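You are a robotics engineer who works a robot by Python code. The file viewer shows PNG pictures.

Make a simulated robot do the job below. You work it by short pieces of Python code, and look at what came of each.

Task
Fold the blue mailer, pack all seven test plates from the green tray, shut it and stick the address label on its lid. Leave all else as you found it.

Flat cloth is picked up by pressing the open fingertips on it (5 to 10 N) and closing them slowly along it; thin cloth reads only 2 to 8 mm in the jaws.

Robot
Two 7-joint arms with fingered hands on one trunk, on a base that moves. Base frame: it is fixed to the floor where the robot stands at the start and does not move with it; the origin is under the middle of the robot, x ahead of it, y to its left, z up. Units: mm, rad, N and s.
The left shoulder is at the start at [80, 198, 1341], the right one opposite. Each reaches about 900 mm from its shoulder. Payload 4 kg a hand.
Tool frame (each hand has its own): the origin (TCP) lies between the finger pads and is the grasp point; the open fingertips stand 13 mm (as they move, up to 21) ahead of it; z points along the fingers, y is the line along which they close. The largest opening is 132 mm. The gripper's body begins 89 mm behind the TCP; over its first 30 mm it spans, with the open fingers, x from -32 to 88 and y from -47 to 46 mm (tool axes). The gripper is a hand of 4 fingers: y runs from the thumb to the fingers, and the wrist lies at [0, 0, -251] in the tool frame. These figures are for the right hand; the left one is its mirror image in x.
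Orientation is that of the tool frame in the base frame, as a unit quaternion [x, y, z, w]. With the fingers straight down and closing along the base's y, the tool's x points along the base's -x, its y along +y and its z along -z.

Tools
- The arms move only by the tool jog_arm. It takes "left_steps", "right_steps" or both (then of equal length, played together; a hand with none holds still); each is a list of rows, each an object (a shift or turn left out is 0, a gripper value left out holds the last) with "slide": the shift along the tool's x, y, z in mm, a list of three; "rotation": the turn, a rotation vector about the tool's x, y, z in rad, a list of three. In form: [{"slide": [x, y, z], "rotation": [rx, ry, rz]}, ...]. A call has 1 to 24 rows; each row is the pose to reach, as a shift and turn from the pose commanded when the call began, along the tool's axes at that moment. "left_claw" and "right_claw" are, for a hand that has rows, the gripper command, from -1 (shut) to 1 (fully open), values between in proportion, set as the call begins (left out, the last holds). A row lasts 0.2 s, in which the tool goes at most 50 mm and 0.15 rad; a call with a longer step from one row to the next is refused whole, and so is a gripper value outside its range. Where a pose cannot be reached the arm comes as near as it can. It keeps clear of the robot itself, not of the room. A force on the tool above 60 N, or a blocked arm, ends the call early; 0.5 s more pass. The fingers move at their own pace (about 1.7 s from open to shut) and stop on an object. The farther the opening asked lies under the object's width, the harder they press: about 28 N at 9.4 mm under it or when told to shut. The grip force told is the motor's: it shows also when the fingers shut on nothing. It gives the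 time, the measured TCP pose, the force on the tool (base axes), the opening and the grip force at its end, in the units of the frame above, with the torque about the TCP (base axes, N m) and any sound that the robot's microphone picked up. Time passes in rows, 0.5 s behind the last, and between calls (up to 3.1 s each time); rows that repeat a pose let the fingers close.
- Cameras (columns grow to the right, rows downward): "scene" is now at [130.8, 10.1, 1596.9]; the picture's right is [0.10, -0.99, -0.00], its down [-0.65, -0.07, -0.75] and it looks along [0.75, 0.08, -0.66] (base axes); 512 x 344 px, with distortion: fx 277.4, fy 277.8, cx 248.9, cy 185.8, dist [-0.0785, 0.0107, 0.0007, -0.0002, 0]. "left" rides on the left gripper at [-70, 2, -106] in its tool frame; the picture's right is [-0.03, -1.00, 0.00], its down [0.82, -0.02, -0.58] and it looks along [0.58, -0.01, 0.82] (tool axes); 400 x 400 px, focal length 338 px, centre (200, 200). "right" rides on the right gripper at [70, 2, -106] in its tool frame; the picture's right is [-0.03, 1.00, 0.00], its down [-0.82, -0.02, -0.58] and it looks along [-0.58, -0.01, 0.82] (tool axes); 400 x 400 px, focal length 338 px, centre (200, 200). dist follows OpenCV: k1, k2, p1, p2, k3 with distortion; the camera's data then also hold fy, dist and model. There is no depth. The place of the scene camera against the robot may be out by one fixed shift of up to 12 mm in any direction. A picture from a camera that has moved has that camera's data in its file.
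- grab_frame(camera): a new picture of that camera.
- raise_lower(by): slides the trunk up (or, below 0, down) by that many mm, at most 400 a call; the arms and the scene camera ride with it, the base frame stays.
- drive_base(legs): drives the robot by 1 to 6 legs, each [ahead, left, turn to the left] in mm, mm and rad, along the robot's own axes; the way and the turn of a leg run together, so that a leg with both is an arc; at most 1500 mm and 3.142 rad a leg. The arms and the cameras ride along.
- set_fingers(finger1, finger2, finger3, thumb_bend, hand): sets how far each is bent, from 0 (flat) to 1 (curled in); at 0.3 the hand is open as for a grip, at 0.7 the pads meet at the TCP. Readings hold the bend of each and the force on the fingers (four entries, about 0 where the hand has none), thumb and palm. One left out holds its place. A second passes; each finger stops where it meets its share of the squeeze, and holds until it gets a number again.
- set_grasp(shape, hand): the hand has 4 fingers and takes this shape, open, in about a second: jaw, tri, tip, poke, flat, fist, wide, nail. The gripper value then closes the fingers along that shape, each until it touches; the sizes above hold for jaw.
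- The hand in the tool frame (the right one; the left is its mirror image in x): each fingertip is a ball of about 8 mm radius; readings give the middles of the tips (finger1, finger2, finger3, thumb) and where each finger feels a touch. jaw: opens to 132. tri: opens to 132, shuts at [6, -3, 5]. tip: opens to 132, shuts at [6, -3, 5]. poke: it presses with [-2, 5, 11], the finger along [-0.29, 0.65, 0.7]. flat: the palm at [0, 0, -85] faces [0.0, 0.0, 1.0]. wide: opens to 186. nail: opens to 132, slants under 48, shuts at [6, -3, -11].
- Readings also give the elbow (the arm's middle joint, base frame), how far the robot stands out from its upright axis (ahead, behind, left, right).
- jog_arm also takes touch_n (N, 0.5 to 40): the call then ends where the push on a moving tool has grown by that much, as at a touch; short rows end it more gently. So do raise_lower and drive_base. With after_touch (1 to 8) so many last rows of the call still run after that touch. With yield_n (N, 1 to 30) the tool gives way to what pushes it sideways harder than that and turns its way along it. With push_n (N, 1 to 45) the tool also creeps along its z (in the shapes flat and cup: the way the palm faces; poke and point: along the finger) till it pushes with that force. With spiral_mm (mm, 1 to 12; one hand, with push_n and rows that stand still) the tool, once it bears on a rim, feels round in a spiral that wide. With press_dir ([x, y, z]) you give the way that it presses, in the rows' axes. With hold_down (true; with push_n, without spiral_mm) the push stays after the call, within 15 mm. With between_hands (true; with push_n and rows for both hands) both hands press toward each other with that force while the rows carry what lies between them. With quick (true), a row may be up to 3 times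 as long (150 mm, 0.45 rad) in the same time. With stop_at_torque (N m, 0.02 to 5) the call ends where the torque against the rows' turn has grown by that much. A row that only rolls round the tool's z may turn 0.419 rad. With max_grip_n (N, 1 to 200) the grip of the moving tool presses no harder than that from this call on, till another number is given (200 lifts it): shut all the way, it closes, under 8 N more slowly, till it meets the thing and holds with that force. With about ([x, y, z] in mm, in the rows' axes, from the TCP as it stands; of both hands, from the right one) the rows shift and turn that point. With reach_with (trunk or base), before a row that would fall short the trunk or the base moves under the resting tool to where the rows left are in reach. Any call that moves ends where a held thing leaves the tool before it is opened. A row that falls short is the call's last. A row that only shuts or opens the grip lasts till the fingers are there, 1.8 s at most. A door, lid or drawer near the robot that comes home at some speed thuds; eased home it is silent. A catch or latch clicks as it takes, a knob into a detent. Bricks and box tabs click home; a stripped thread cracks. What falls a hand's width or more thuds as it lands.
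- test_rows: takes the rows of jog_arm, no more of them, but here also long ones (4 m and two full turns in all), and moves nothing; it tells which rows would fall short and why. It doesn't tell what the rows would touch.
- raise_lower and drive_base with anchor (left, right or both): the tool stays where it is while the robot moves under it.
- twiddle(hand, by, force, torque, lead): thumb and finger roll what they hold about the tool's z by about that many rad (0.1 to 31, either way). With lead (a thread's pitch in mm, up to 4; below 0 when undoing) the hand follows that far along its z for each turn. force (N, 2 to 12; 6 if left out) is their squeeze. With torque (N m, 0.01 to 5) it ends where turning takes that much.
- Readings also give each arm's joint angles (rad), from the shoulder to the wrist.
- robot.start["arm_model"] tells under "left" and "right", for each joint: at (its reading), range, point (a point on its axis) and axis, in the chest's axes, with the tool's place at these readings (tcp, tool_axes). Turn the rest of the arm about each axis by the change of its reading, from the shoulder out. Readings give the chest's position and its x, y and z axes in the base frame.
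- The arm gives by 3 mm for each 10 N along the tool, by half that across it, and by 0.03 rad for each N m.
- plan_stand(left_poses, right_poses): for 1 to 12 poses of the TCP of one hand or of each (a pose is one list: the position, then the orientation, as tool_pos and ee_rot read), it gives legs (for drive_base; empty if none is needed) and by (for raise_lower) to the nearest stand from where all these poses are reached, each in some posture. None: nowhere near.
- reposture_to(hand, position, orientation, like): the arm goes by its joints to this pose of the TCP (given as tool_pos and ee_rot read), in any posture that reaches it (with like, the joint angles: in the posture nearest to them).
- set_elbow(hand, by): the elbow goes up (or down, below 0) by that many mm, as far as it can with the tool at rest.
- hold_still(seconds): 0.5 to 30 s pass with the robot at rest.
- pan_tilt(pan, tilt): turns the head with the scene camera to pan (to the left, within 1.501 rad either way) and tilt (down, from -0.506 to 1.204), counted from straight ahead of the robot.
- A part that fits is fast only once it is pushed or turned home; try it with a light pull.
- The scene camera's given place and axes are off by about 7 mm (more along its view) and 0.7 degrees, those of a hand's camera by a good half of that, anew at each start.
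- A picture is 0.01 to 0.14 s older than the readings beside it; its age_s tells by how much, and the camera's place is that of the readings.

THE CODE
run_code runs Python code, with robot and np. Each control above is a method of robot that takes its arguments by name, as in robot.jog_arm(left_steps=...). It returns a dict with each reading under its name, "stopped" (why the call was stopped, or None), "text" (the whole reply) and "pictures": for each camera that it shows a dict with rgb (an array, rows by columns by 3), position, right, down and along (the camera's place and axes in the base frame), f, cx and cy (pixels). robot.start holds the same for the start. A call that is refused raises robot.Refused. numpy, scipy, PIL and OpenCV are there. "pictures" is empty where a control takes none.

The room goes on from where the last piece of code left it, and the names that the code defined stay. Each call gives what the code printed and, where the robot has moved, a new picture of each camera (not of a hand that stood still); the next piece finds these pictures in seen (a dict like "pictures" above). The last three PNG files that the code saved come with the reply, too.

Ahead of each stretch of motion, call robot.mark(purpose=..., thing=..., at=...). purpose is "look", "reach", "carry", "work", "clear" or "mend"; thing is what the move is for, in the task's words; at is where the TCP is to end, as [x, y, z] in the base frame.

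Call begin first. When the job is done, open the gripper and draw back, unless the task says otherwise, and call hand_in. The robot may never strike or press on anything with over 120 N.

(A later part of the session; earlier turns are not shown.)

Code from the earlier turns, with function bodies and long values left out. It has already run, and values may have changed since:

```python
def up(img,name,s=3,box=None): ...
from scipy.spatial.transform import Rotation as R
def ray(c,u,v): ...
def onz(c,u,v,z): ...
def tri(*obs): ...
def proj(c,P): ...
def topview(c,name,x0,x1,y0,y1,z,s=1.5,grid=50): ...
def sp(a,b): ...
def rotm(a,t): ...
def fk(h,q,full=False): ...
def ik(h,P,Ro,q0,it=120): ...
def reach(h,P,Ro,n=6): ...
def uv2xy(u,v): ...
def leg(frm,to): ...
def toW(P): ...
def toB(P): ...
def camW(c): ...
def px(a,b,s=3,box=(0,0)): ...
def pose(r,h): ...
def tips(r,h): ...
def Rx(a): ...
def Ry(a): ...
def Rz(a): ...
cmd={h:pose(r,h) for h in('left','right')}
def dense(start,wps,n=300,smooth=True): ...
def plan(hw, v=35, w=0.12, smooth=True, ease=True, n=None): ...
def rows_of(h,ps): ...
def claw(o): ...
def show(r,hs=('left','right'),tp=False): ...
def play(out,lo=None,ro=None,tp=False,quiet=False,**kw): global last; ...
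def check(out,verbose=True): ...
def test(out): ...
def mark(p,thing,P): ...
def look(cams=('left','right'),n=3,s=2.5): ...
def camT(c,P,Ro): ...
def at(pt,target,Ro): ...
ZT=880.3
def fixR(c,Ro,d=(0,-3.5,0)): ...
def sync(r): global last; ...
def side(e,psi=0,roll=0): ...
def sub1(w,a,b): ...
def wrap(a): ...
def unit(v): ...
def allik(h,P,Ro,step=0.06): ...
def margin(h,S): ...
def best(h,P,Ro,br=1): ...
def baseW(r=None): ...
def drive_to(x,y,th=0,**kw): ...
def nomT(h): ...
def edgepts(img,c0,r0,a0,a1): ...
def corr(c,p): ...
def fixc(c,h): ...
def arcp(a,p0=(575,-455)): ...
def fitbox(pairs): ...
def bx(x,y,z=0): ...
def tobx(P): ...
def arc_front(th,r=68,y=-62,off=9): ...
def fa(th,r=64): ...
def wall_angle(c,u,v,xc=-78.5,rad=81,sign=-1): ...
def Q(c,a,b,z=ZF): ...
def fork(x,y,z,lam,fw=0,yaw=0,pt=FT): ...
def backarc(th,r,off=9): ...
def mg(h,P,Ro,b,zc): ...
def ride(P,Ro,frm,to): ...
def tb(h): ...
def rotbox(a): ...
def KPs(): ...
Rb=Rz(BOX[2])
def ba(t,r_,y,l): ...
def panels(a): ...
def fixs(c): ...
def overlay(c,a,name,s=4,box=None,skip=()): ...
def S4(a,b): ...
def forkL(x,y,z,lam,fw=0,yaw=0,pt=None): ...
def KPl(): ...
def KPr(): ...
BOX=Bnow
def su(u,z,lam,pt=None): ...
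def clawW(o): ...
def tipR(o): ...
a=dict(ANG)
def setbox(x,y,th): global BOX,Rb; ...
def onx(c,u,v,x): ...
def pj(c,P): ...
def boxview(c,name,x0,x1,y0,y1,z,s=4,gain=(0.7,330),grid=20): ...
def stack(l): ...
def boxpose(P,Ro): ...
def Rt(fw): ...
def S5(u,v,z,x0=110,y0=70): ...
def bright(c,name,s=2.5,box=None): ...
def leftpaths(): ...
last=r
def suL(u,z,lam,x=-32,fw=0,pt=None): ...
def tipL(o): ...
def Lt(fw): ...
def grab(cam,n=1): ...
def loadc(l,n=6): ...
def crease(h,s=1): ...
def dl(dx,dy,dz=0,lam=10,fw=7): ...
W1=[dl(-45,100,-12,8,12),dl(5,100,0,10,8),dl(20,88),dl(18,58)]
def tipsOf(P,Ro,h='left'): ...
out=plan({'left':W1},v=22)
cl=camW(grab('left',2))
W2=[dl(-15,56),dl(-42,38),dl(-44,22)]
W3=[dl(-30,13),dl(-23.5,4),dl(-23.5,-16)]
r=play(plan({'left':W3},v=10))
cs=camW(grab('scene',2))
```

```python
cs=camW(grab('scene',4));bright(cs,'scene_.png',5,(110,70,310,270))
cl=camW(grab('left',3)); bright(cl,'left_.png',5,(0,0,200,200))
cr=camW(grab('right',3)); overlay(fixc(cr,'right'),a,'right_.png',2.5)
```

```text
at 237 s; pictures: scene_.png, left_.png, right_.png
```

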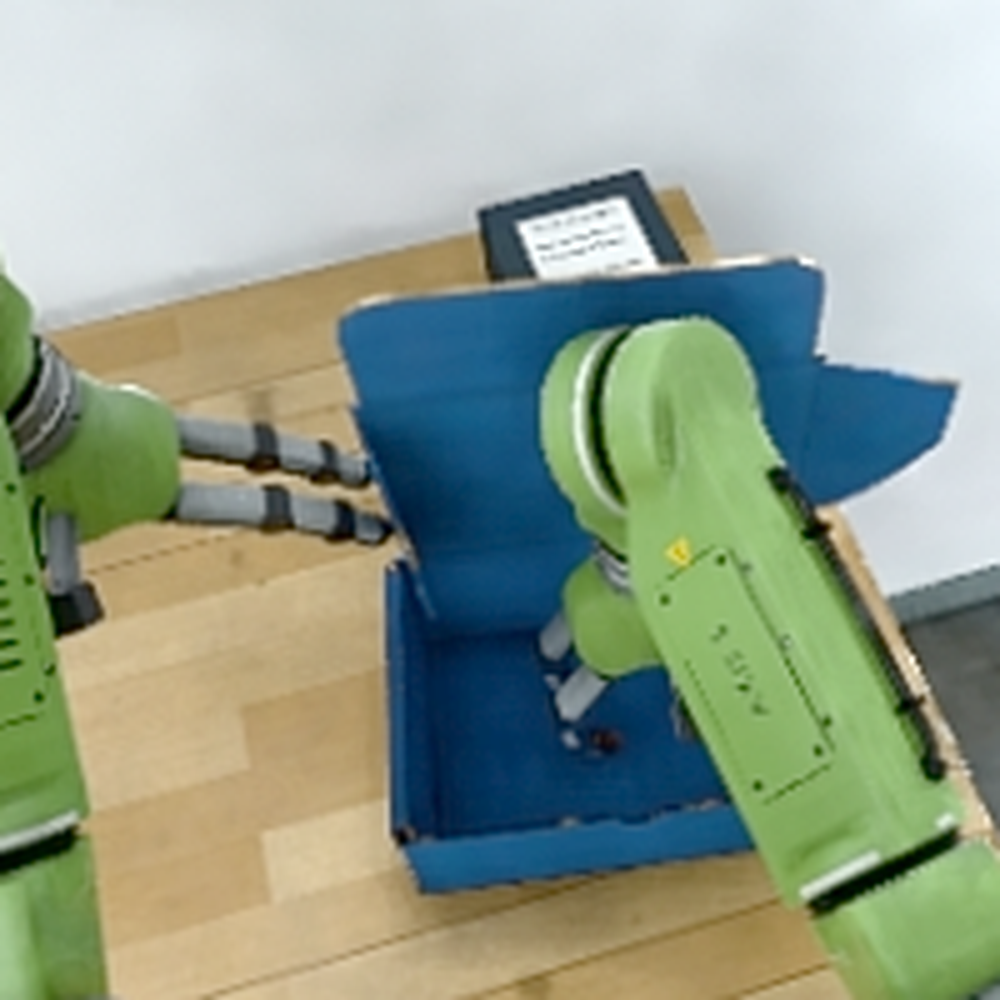

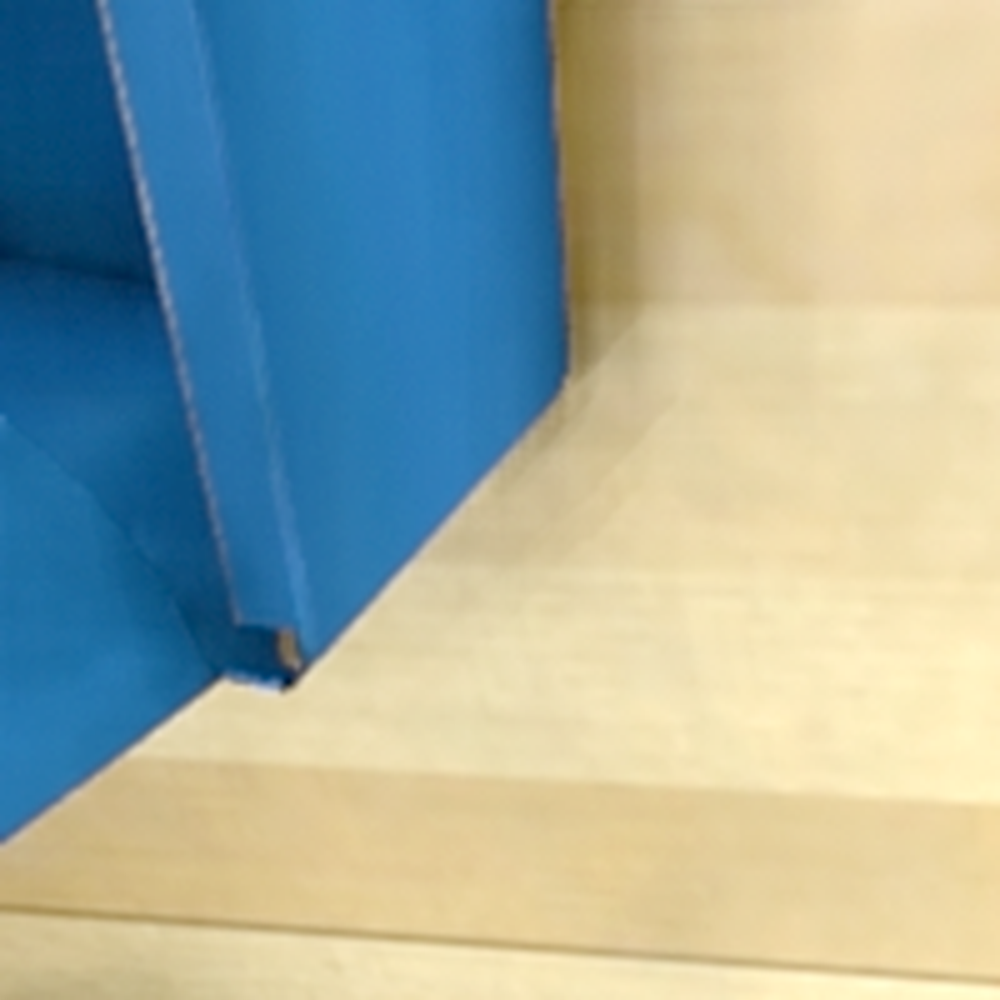

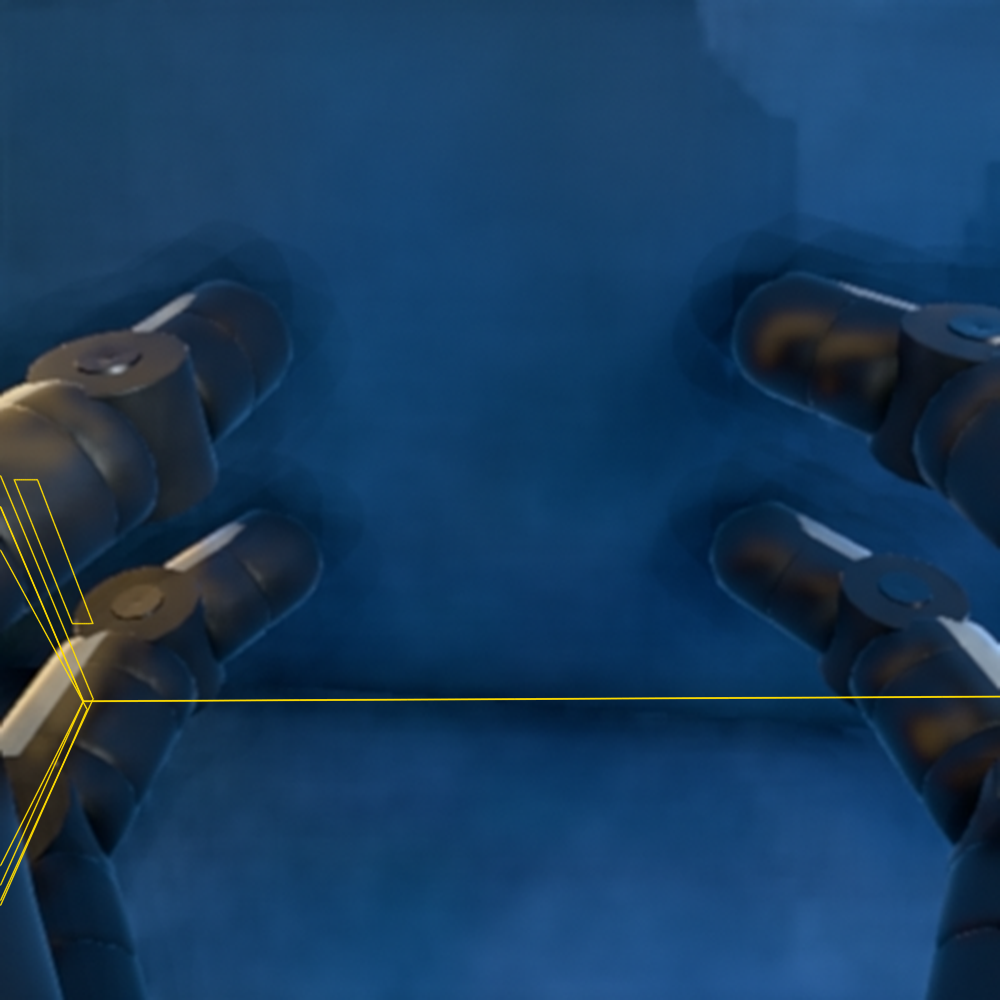

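```python
from scipy.optimize import least_squares
def model_pts(p,aa,keys):
    x,y,th,roll,lid=p[:5];aa=dict(aa);aa['lid']=lid
    if len(p)>5: aa['tuck']=p[5]
    pn=panels(aa);out=[]
    for k,i in keys:
        q=pn[k][i] if isinstance(k,str) else np.array(k,float)
        piv=np.array([0,-119.5,0]);q=piv+Rx(roll)@(q-piv)
        out.append(np.array([x,y,ZT])+Rz(th)@q)
    return np.array(out)
obsS=[(('front',3),(422,893)),(('front',2),(398,846)),(((79.5,119.5,85),0),(388,562)),(('lid',2),(352,407)),(('lid',1),(820,357)),(('dustR',4),(960,383)),(('dustR',3),(941,440)),(('tuck',4),(339,322)),(('tuck',1),(824,272))]
obsL=[(((79.5,121,1),0),(570,375)),(((79.5,121,85),0),(305,672))]
clf=fixc(cl,'left')
def res(p):
    A=(proj(cs,model_pts(p,a,[k for k,_ in obsS]))-[110,70]+0.5)*5-np.array([u for _,u in obsS])
    B=(proj(clf,model_pts(p,a,[k for k,_ in obsL]))+0.5)*5-np.array([u for _,u in obsL])
    return np.r_[A.ravel(),B.ravel()*0.4]
s=least_squares(res,[541,-186,-9,0,8,0]);print(s.x.round(1),res(s.x).round(0))
# same points in the earlier, unmoved picture as a check of the model
pf=s.x
print('crease h90',model_pts(pf,a,[('lid',3),('lid',2)]).round(1),'tips',tips(last,'left').round(1))
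```

```text
[ 542.5 -197.    -9.8    0.2   11.7   -0.1] [ -2.   7.  -5.   2.  -3.   9.   0.   3.  -3.   3.   1.  -6.  -1.  -3.  -5.   0.  -4.   1.  -7.   6. -11.   6.]
crease h90 [[ 645.  -103.4  963.5]
 [ 624.2 -102.4 1116. ]] tips [[ 598.7  -94.1 1051.7]
 [ 635.6  -93.3 1050.9]
 [ 649.4  102.2 1020.8]
 [ 612.9  102.8 1018.1]]
at 237 s; pictures: none, as the robot has not moved
```

```python
setbox(542.5,-197,-9.8);a['lid']=11.5
c0=crease(90);print(c0)
FFL=[18.2,100.7,-11.5]
def df(dx,dy,dz=0,lam=10,fw=7,yaw=0): return forkL(c0[0]+dx,c0[1]+dy,c0[2]+dz,lam,fw,yaw=yaw,pt=FFL)
print(tb('left'))
print('cmd now',tipsOf(*cmd['left']))
W=[df(-4,16,0,yaw=-5),df(-36,13,0,yaw=-3),df(-41,-2),df(-39,-38)]
for w_ in W: print(tobx(w_[0]).round(0),tipsOf(*w_))
out=plan({'left':W},v=13);check(out);t=test(out)
```

```text
[ 73.4 107.  171.5]
[[37.9, 111.0, 171.4], [74.1, 118.0, 170.6], [54.5, 313.0, 140.5], [18.3, 307.4, 137.8]]
cmd now [[37.0, 107.0, 172.0], [72.0, 111.0, 176.0], [18.0, 304.0, 137.0], [54.0, 308.0, 141.0], [-48.0, 164.0, 230.0], [-57.0, 256.0, 213.0], [12.0, 246.0, 391.0]]
[ 46. 219. 141.] [[33.0, 120.0, 167.0], [69.0, 123.0, 172.0], [20.0, 318.0, 132.0], [56.0, 321.0, 137.0], [-49.0, 179.0, 225.0], [-56.0, 272.0, 209.0], [13.0, 259.0, 386.0]]
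[ 18. 216. 141.] [[1.0, 118.0, 167.0], [37.0, 120.0, 172.0], [-5.0, 316.0, 132.0], [31.0, 318.0, 137.0], [-79.0, 180.0, 225.0], [-82.0, 273.0, 209.0], [-15.0, 258.0, 386.0]]
[ 18. 202. 141.] [[-4.0, 105.0, 167.0], [32.0, 105.0, 172.0], [1.0, 303.0, 132.0], [37.0, 303.0, 137.0], [-81.0, 171.0, 225.0], [-79.0, 264.0, 209.0], [-12.0, 246.0, 386.0]]
[ 20. 166. 141.] [[-2.0, 69.0, 167.0], [34.0, 69.0, 172.0], [3.0, 267.0, 132.0], [39.0, 267.0, 137.0], [-79.0, 135.0, 225.0], [-77.0, 228.0, 209.0], [-10.0, 210.0, 386.0]]
left 9 rows, worst ik 0.2 q end [0.14, -0.33, 1.17, 1.34, 2.06, 2.84, 0.39]
every row is in reach
left fingertips at the last pose, as now bent (base frame): [[697.0, 111.0, 1047.0], [701.0, 75.0, 1046.0], [898.0, 83.0, 1018.0], [894.0, 120.0, 1014.0]]
at 237 s; pictures: scene
```

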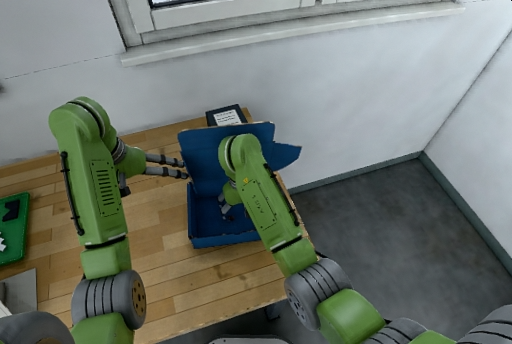

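```python
mark('work','left dust flap of the blue mailer',W[-1][0])
r=play(out)
print(tb('left'),tb('right'),r['right_force'])
a['dustL']=140
cs=camW(grab('scene',2));overlay(cs,a,'ov.png',5,(110,70,310,270))
cl=camW(grab('left',2)); overlay(fixc(cl,'left'),a,'left_.png',2.5)
```

```text
left P [ 593.5  -30.9 1021.9] dP [3.1 5.8 0.9] dR0.039 F [ 8.2 15.5  2.2] open 184.1 grip 0.2 ff [1.1, 21.7, 0.0, 0.1, 0.1, 0.1] q [0.17, -0.31, 1.14, 1.37, 2.04, 2.89, 0.36]
  > left_touch: [[-14.3, 112.7, -12.0], [14.9, 109.5, -9.5], -, -]
  > right_touch: [[22.2, 26.9, 11.7], [-15.2, 28.9, 13.5], [-13.8, -37.2, 14.4], [22.4, -43.6, 12.8]]
  > left joints allow a turn about the tool's z of: [3.665, -2.618]
  > the right wrist leant on something, up to 8 N
  > stops so far: 3, the hardest at 63 N
[[3.4, 72.1, 173.7], [38.4, 76.8, 172.7], [37.3, 274.9, 135.9], [0.8, 272.5, 133.5]] [[-10.6, 3.2, 12.4], [24.8, 10.0, 12.4], [34.7, -56.7, 12.9], [-0.8, -64.7, 11.3]] [-7.4, 2.0, 24.0]
at 239 s; pictures: scene, left, ov.png, left_.png
```

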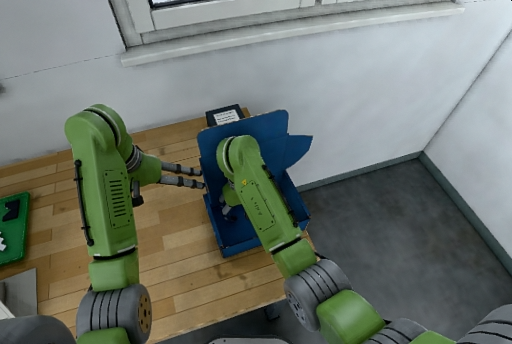

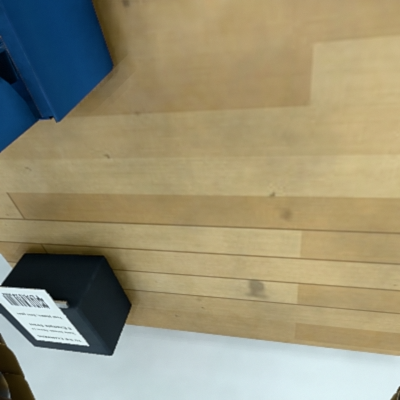

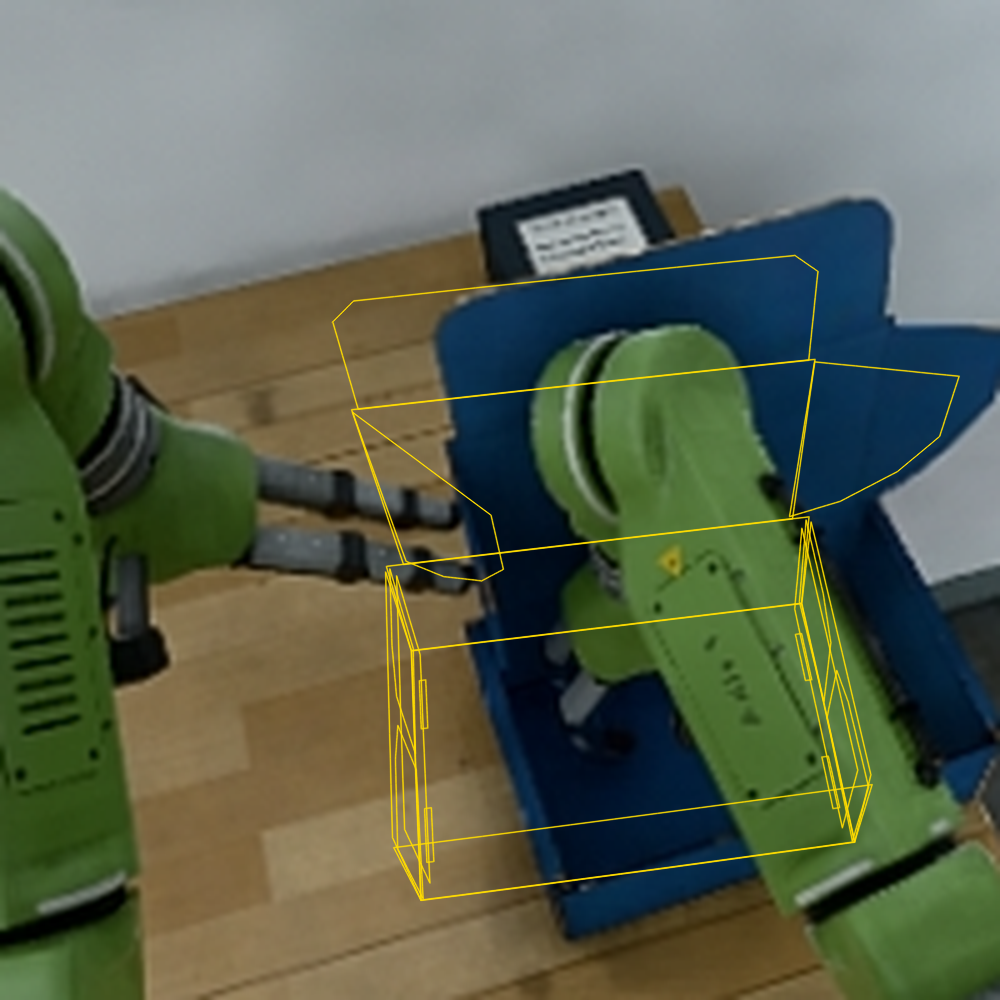

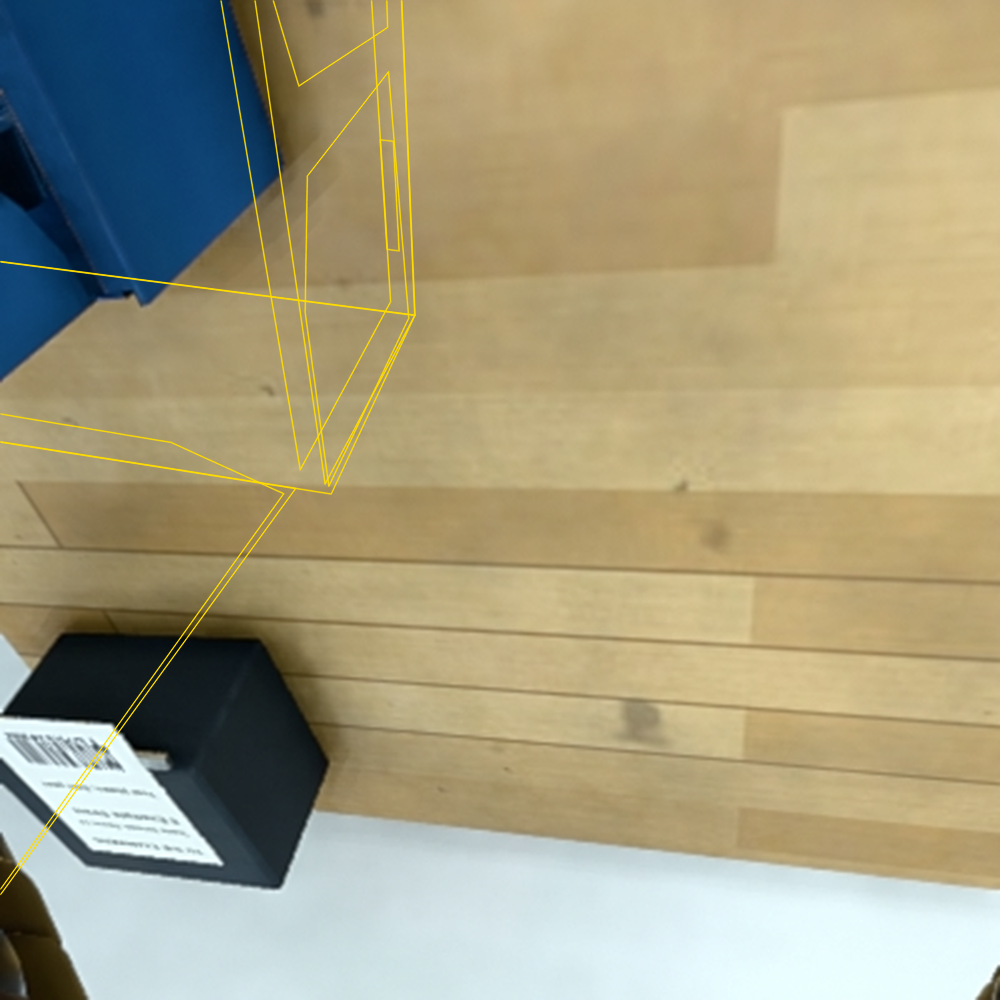

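```python
cs=camW(grab('scene',4));bright(cs,'scene_.png',5,(140,70,340,270))
cl=camW(grab('left',3)); bright(cl,'left_.png',5,(0,0,200,200))
cl_disp1=cl
print(last['text'])
```

```text
time: 238.8
left_tool_pos: [801.1, 93.6, 1021.9]
left_ee_rot: [0.731, -0.673, -0.022, 0.115]
left_force: [17.0, -4.4, 2.2]
left_moment: [0.05, 0.8, 0.71]
left_opening: 184.1
left_gripper_force: 0.2
left_shape: wide
left_bend: [0.0, 0.02, 0.02, 0.0]
left_finger forces: [1.1, 21.7, 0.0, 0.1, 0.1, 0.1]
left_fingertips: [[-17.8, 104.5, -14.0], [17.0, 100.0, -9.5], [17.9, -101.5, -12.5], [-18.7, -99.9, -14.3]]
left_touch: [[-14.3, 112.7, -12.0], [14.9, 109.5, -9.5], -, -]
left_joint angles: [0.171, -0.307, 1.138, 1.37, 2.044, 2.89, 0.363]
left_elbow: [821.9, 392.8, 1116.7]
right_tool_pos: [606.1, 92.1, 896.5]
right_ee_rot: [0.63, 0.776, -0.015, 0.007]
right_force: [-7.4, 2.0, 24.0]
right_still pressing with: 24
right_moment: [0.17, 0.38, -0.03]
right_opening: 57.4
right_gripper_force: 0.9
right_shape: wide
right_bend: [0.59, 0.57, 0.53, 0.5]
right_finger forces: [6.0, 4.4, 5.8, 0.0, 7.2, 0.0]
right_fingertips: [[18.2, 28.5, 2.8], [-17.8, 30.1, 3.9], [-17.9, -37.3, 4.4], [18.4, -40.1, 4.9]]
right_touch: [[22.2, 26.9, 11.7], [-15.2, 28.9, 13.5], [-13.8, -37.2, 14.4], [22.4, -43.6, 12.8]]
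right_joint angles: [-0.496, 0.148, 0.567, 1.147, 2.264, 2.325, 0.915]
right_elbow: [484.6, 374.8, 1093.4]
left joints allow a turn about the tool's z of: [3.665, -2.618]
the right wrist leant on something, up to 8 N
trunk travel left (down, up): [-772.0, 68.0]
robot x, y, heading: [622.9, 586.0, -1.654]
stands out: [541.0, 275.0, 334.0, 287.0]
chest position: [625.6, 588.9, 1362.2]
chest axes: [[-0.0831, -0.9965, 0.0008], [0.9965, -0.0831, -0.002], [0.002, 0.0006, 1.0]]
head pan, tilt: [0.0, 0.979]
stops so far: 3, the hardest at 63 N
at 239 s; pictures: scene_.png, left_.png
```

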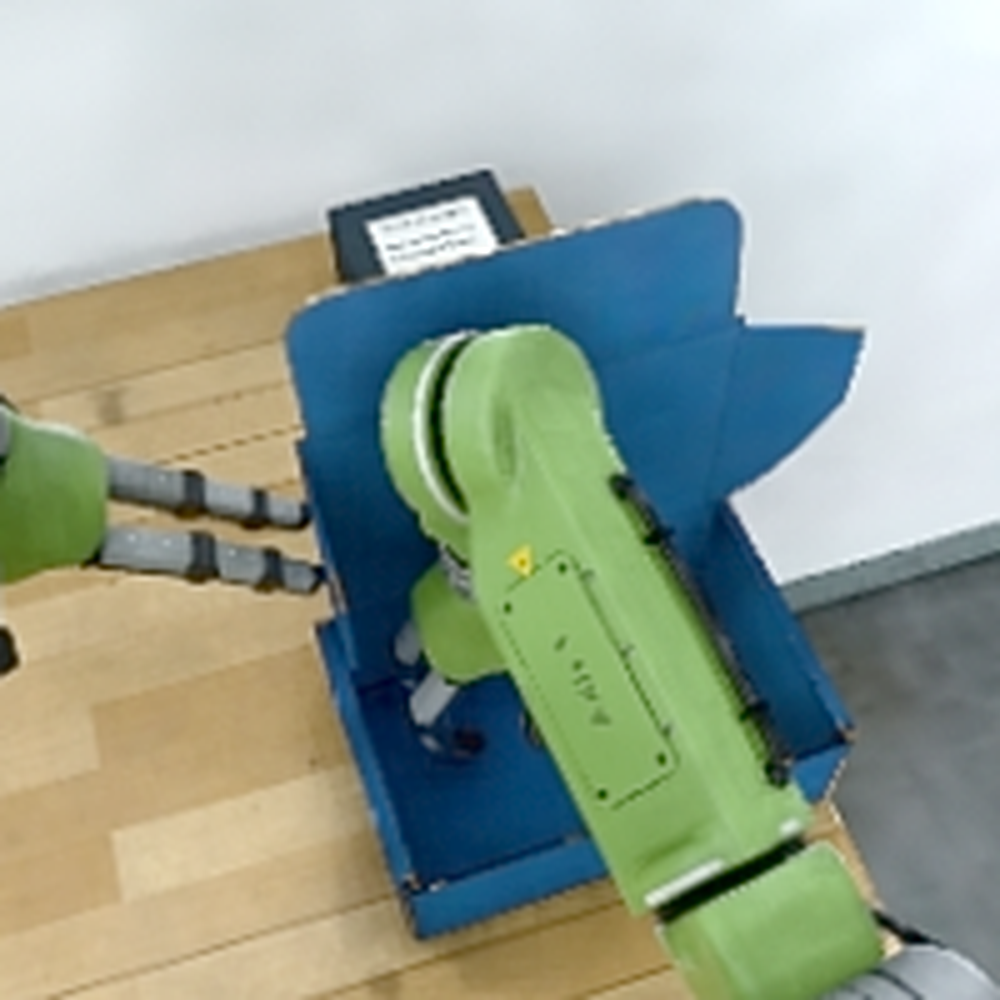

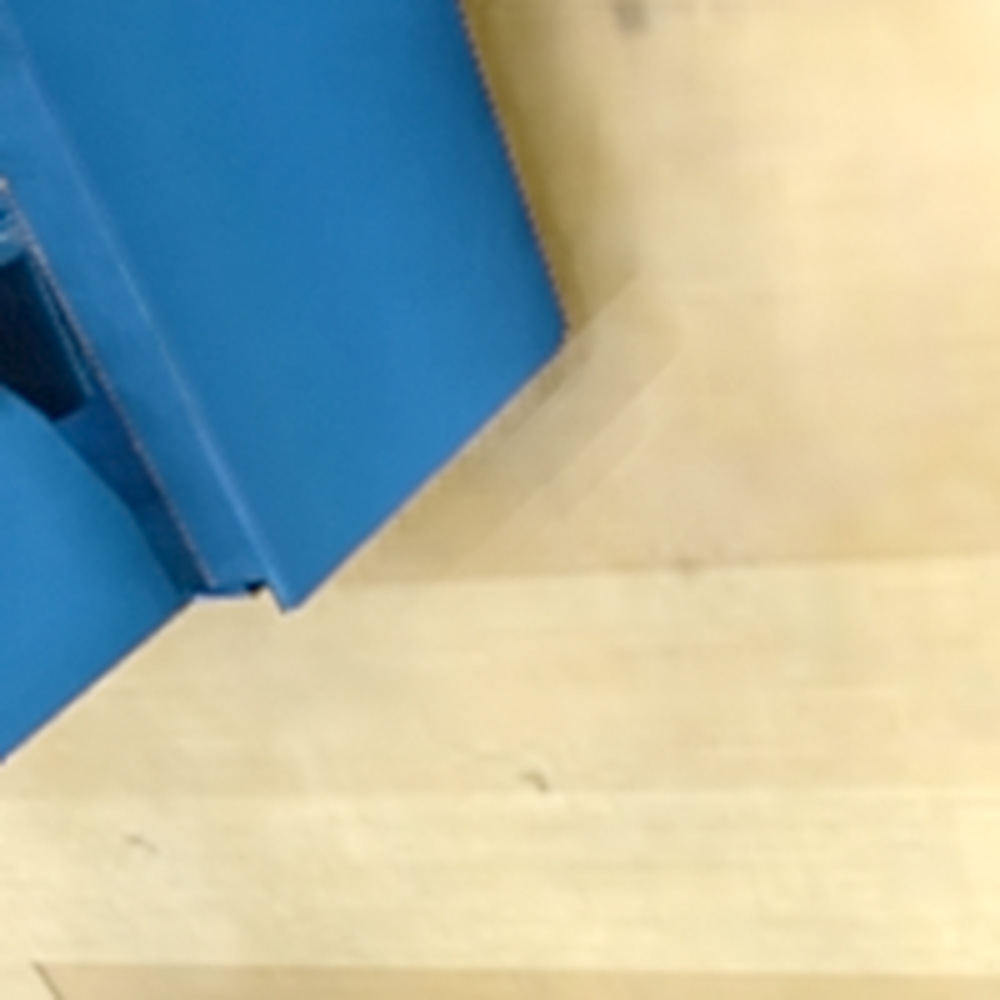

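```python
def fitpose(obsS,obsH=(),x0=140,y0=70,p0=None,sc=5):
    def res(p):
        A=(proj(cs,model_pts(p,a,[k for k,_ in obsS]))-[x0,y0]+0.5)*sc-np.array([u for _,u in obsS])
        o=[A.ravel()]
        for c,k,u,s_ in obsH: o.append((((proj(c,model_pts(p,a,[k]))+0.5)*s_-np.array(u))*2/s_).ravel())
        return np.concatenate(o)
    s=least_squares(res,p0 if p0 is not None else [*BOX,0,a['lid'],a.get('tuck',0)]);print(s.x.round(1),res(s.x).round(0));return s.x
clf=fixc(cl,'left')
pf=fitpose([(('front',3),(420,940)),(('front',2),(403,893)),(('front',1),(856,737)),(((79.5,119.5,85),0),(316,626)),(('lid',2),(297,440)),(('lid',1),(744,322)),(('dustR',4),(866,329)),(('dustR',3),(846,398)),(('tuck',4),(287,326)),(('tuck',1),(742,212))],
 [(clf,((79.5,121,1),0),(567,335),5),(clf,((79.5,121,85),0),(288,612),5)])
print('crease',model_pts(pf,a,[('lid',3),('lid',2)]).round(1),'tips',tips(last,'left').round(1), tips(last,'right').round(1))
print('floor',model_pts(pf,a,[('floor',i) for i in range(4)]).round(1))
```

```text
[ 519.  -250.3    2.    -0.1    8.   -10.6] [ -5.   7.   2.   5.  -4.   7.   0.  -2.   1.   5.  -6.   4.  -1.  -4.  -4.  -6.  -4.   3.  -5.   2.  -8.   6. -13.   9.]
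crease [[ 600.3 -137.3  962.3]
 [ 589.5 -139.5 1115.9]] tips [[ 558.1 -126.5 1054. ]
 [ 593.5 -127.9 1053. ]
 [ 626.1   67.6 1016.2]
 [ 589.7   71.4 1013.8]] [[ 532.6 -192.   892.7]
 [ 568.7 -191.4  892.7]
 [ 567.  -258.7  893.2]
 [ 530.7 -260.6  891.6]]
floor [[ 443.7 -372.5  881.3]
 [ 602.6 -367.   881.3]
 [ 594.3 -128.1  881. ]
 [ 435.4 -133.7  881. ]]
at 239 s; pictures: none, as the robot has not moved
```

```python
setbox(519,-250.3,2.0);a['lid']=8;a['tuck']=-10
c0=crease(90)
Pm,Rm=pose(last,'right');cmd['right']=(Pm-[0,0,13],Rm)
relP=tobx(cmd['right'][0]);relR=Rb.T@Rm
L1=df(0,34,0,yaw=8);R1=cmd['right']
setbox(541,-184,-3.2)
L2=df(-2,36,0,yaw=0);R2=(bx(*relP),Rb@relR)
print(relP,R2[0],L1[0],L2[0],cmd['left'][0])
out=plan({'left':[L1,L2],'right':[R1,R2]},v=14);check(out)
print([np.round(p[0]).tolist() for p in out['left']]);print([np.round(p[0]).tolist() for p in out['right']])
print(R.from_matrix(cmd['left'][1].T@L1[1]).magnitude(),R.from_matrix(cmd['left'][1].T@L2[1]).magnitude())
```

```text
[32.  28.3  3.2] [ 574.5 -157.6  883.5] [ 588.6   -8.5 1021.6] [ 616.7   52.3 1021.6] [ 590.4  -36.6 1021. ]
left 8 rows, worst ik 0.2 q end [0.37, -0.28, 1.2, 1.24, 2.1, 2.82, 0.3]
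right 8 rows, worst ik 0.1 q end [-0.61, 0.35, 0.41, 1.02, 2.35, 2.19, 1.21]
[[589.0, -30.0, 1021.0], [589.0, -16.0, 1021.0], [589.0, -3.0, 1022.0], [591.0, 10.0, 1022.0], [596.0, 23.0, 1022.0], [603.0, 35.0, 1022.0], [612.0, 47.0, 1022.0], [617.0, 52.0, 1022.0]]
[[550.0, -221.0, 884.0], [550.0, -221.0, 884.0], [550.0, -220.0, 884.0], [552.0, -214.0, 884.0], [557.0, -203.0, 884.0], [563.0, -187.0, 884.0], [570.0, -168.0, 884.0], [574.0, -158.0, 884.0]]
0.06632251157578453 0.11519173063162577
at 239 s; pictures: none, as the robot has not moved
```

```python
out=plan({'left':[L1,L2],'right':[R1,R2]},v=13,smooth=False)
mark('mend','blue mailer',R2[0])
r=play(out)
print(tb('left'),tb('right'),r['right_force'])
a['dustL']=55
cs=camW(grab('scene',3));overlay(cs,a,'ov.png',5,(110,70,310,270))
cl=camW(grab('left',2)); overlay(fixc(cl,'left'),a,'left_.png',2.5)
```

```text
left P [ 616.1   51.2 1020.1] dP [-0.5 -1.1 -1.5] dR0.006 F [-0.1 -0.3 -0.2] open 184.1 grip 0.0 ff [0.1, 0.0, 0.1, 0.0, 0.0, 0.1] q [0.38, -0.27, 1.16, 1.28, 2.07, 2.86, 0.26]
right P [ 575.5 -157.6  896.7] dP [ 1.  -0.  13.2] dR0.007 F [-0.4 -4.8 20.4] open 59.2 grip 0.7 ff [6.0, 2.9, 5.0, 0.0, 7.3, 0.1] q [-0.61, 0.34, 0.44, 1.03, 2.32, 2.24, 1.18]
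  > right_touch: [[23.5, 30.2, 11.7], [-13.8, 32.8, 12.9], [-13.9, -39.9, 13.8], [23.0, -44.0, 12.8]]
  > left joints allow a turn about the tool's z of: [3.491, -2.618]
  > right joints allow a turn about the tool's z of: [1.745, -4.363]
  > the right wrist leant on something, up to 5 N
  > stops so far: 3, the hardest at 63 N
[[39.6, 140.1, 168.0], [75.2, 144.0, 166.6], [80.9, 341.1, 136.4], [44.3, 340.0, 134.0]] [[16.9, 60.9, 13.3], [53.2, 61.3, 12.4], [48.9, -11.7, 11.6], [11.7, -9.1, 11.4]] [-4.8, -0.7, 20.4]
at 242 s; pictures: scene, right, left, ov.png, left_.png
```

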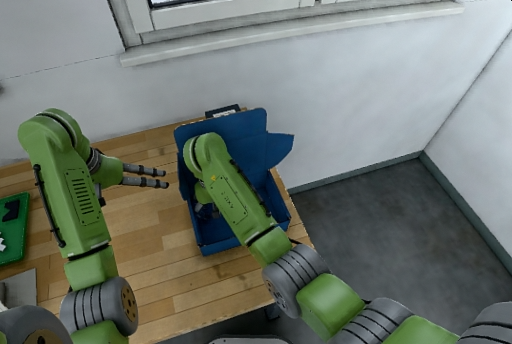

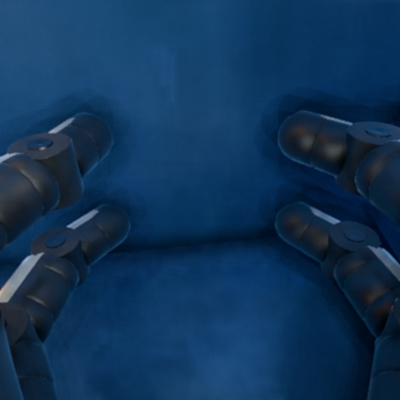

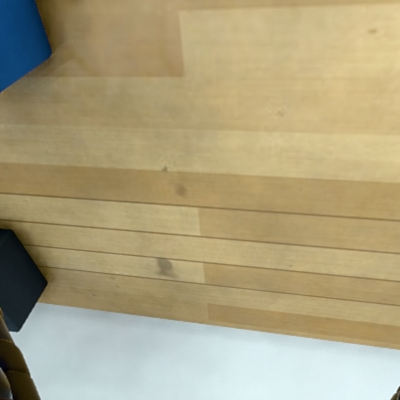

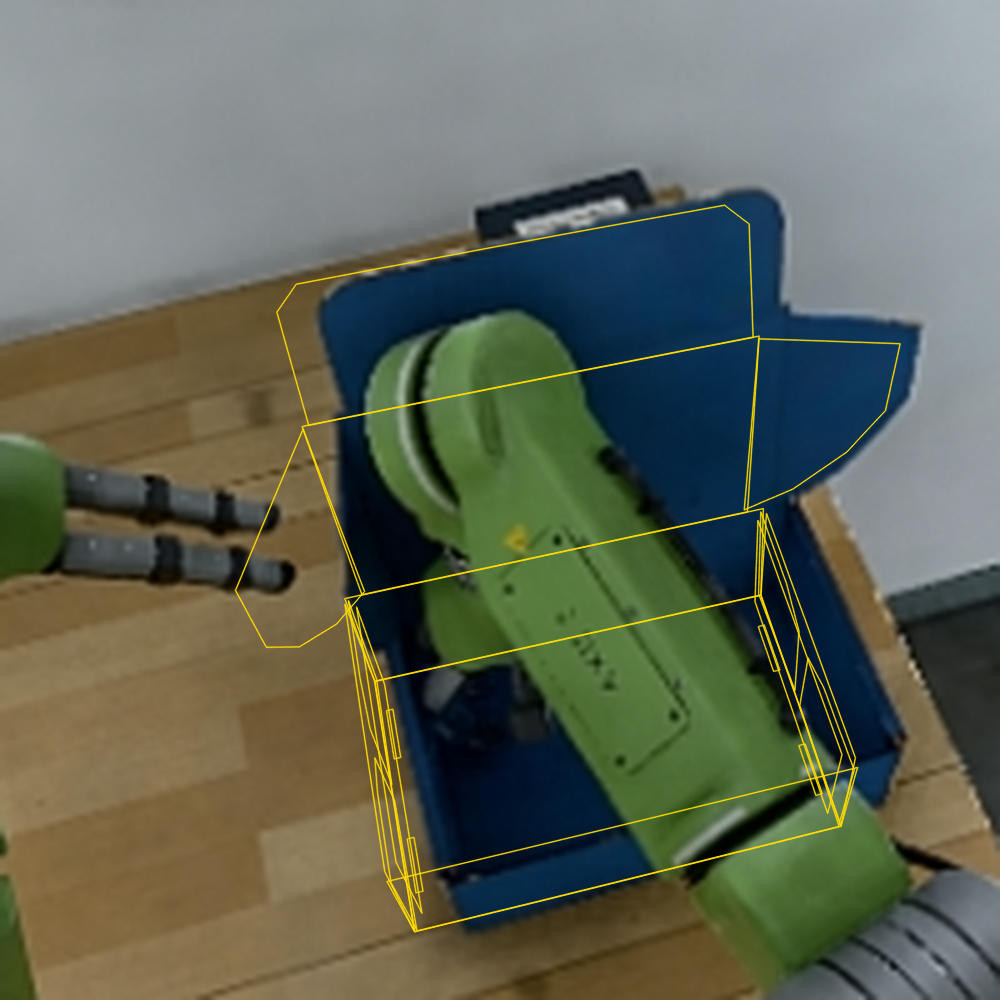

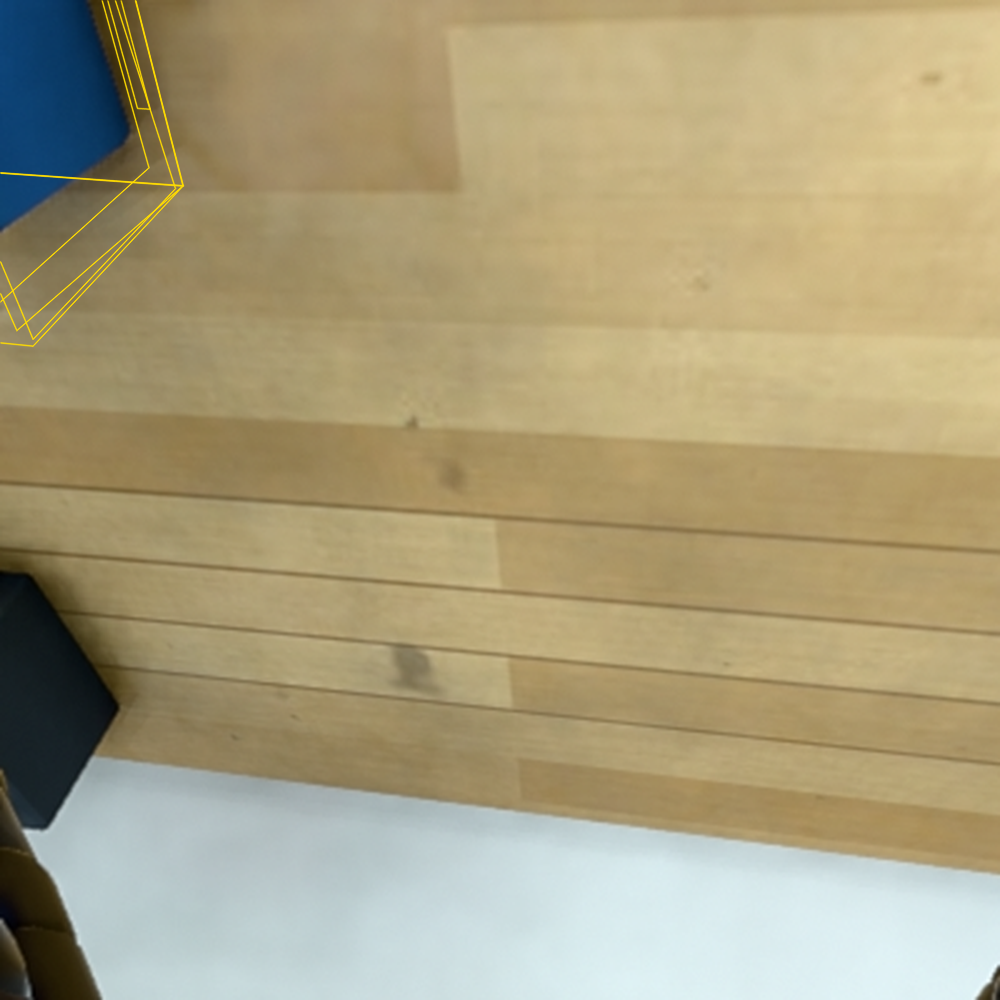

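```python
cs=camW(grab('scene',6));bright(cs,'scene_.png',5,(110,70,310,270))
up(np.clip((np.asarray(cs['rgb'])/255.)**0.6*380,0,255),'z.png',11,(160,135,220,225))
```

```text
at 242 s; pictures: scene_.png, z.png
```

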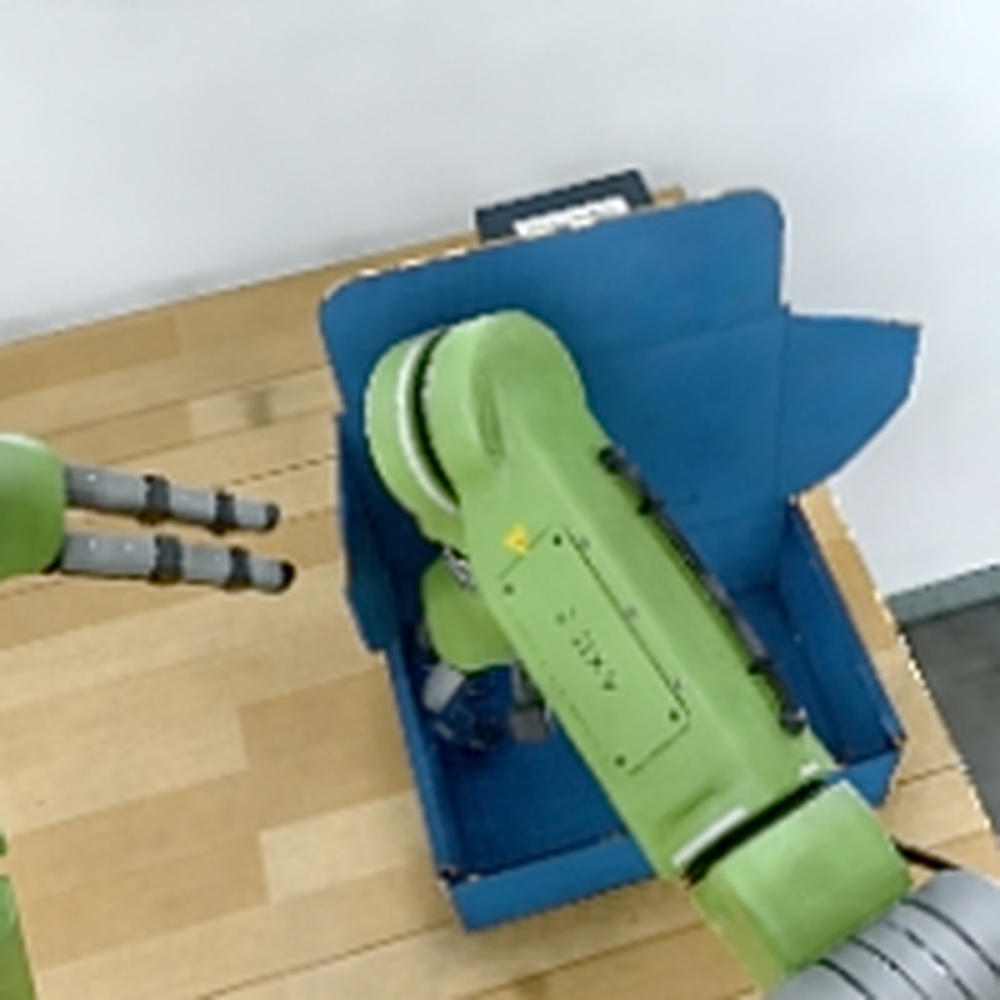

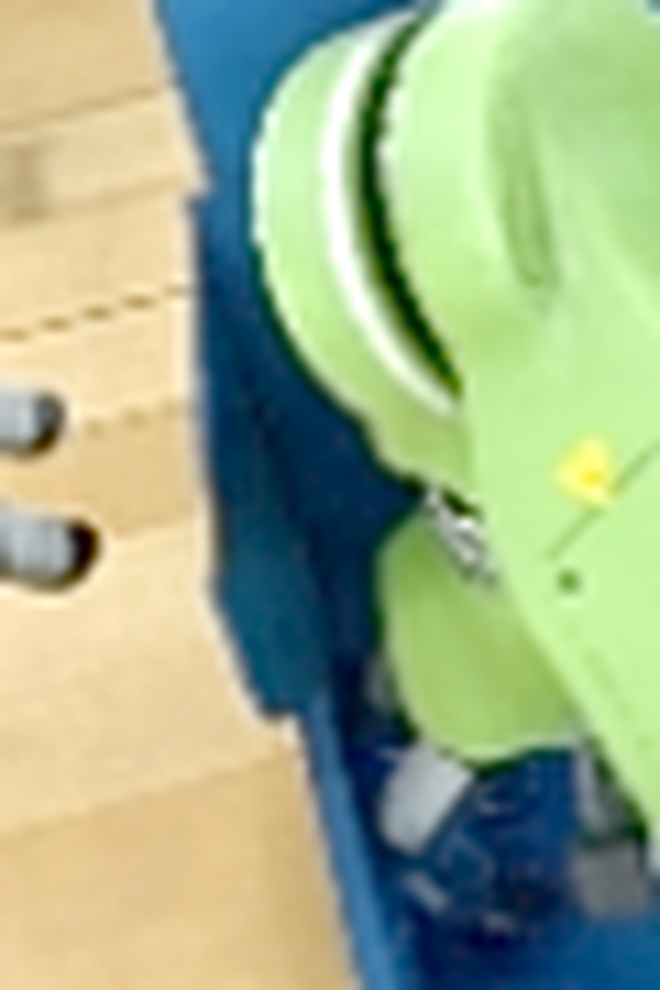

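```python
clf=fixc(cl,'left')
pf=fitpose([(('front',3),(468,932)),(('front',2),(442,884)),(('front',1),(903,741)),(('front',0),(884,803)),(((79.5,-119.5,85),0),(797,497)),(('lid',2),(336,415)),(('lid',1),(790,312)),(('dustR',4),(922,326)),(('dustR',3),(908,395)),(('tuck',4),(321,308)),(('tuck',1),(783,205))],
 [(clf,((79.5,121,1),0),(131,135),2.5)],x0=110)
setbox(*pf[:3]);a['lid']=pf[4];a['tuck']=pf[5]
for d in (60,70,75,80,90):
    aa=dict(a);aa['dustL']=d
    print(d,((proj(cs,np.array([bx(*q) for q in panels(aa)['dustL']]))-[110,70]+0.5)*5).round().tolist())
a['dustL']=75;overlay(cs,a,'ov.png',5,(110,70,310,270))
print(tb('left'),tb('right'))
```

```text
[ 536.7 -204.6    0.5    0.5    5.7   -5.6] [-3.  4.  3.  2.  1.  5. -3.  4. -6.  4.  5.  6. -2.  2.  0. -8. -1. -6. -1.  1.  0. -0. -7. 10.]
60 [[395.0, 600.0], [375.0, 633.0], [347.0, 656.0], [320.0, 656.0], [293.0, 595.0], [338.0, 428.0]]
70 [[395.0, 600.0], [384.0, 634.0], [366.0, 658.0], [347.0, 659.0], [322.0, 598.0], [338.0, 428.0]]
75 [[395.0, 600.0], [388.0, 634.0], [376.0, 658.0], [361.0, 658.0], [337.0, 597.0], [338.0, 428.0]]
80 [[395.0, 600.0], [393.0, 634.0], [386.0, 657.0], [375.0, 657.0], [351.0, 596.0], [338.0, 428.0]]
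90 [[395.0, 600.0], [402.0, 632.0], [405.0, 653.0], [402.0, 652.0], [381.0, 590.0], [338.0, 428.0]]
[[53.0, 157.9, 168.0], [88.8, 159.4, 166.6], [107.1, 355.7, 136.4], [70.6, 357.0, 134.0]] [[25.3, 80.2, 13.3], [61.5, 78.3, 12.4], [52.5, 5.8, 11.6], [15.5, 10.8, 11.4]]
at 242 s; pictures: ov.png
```

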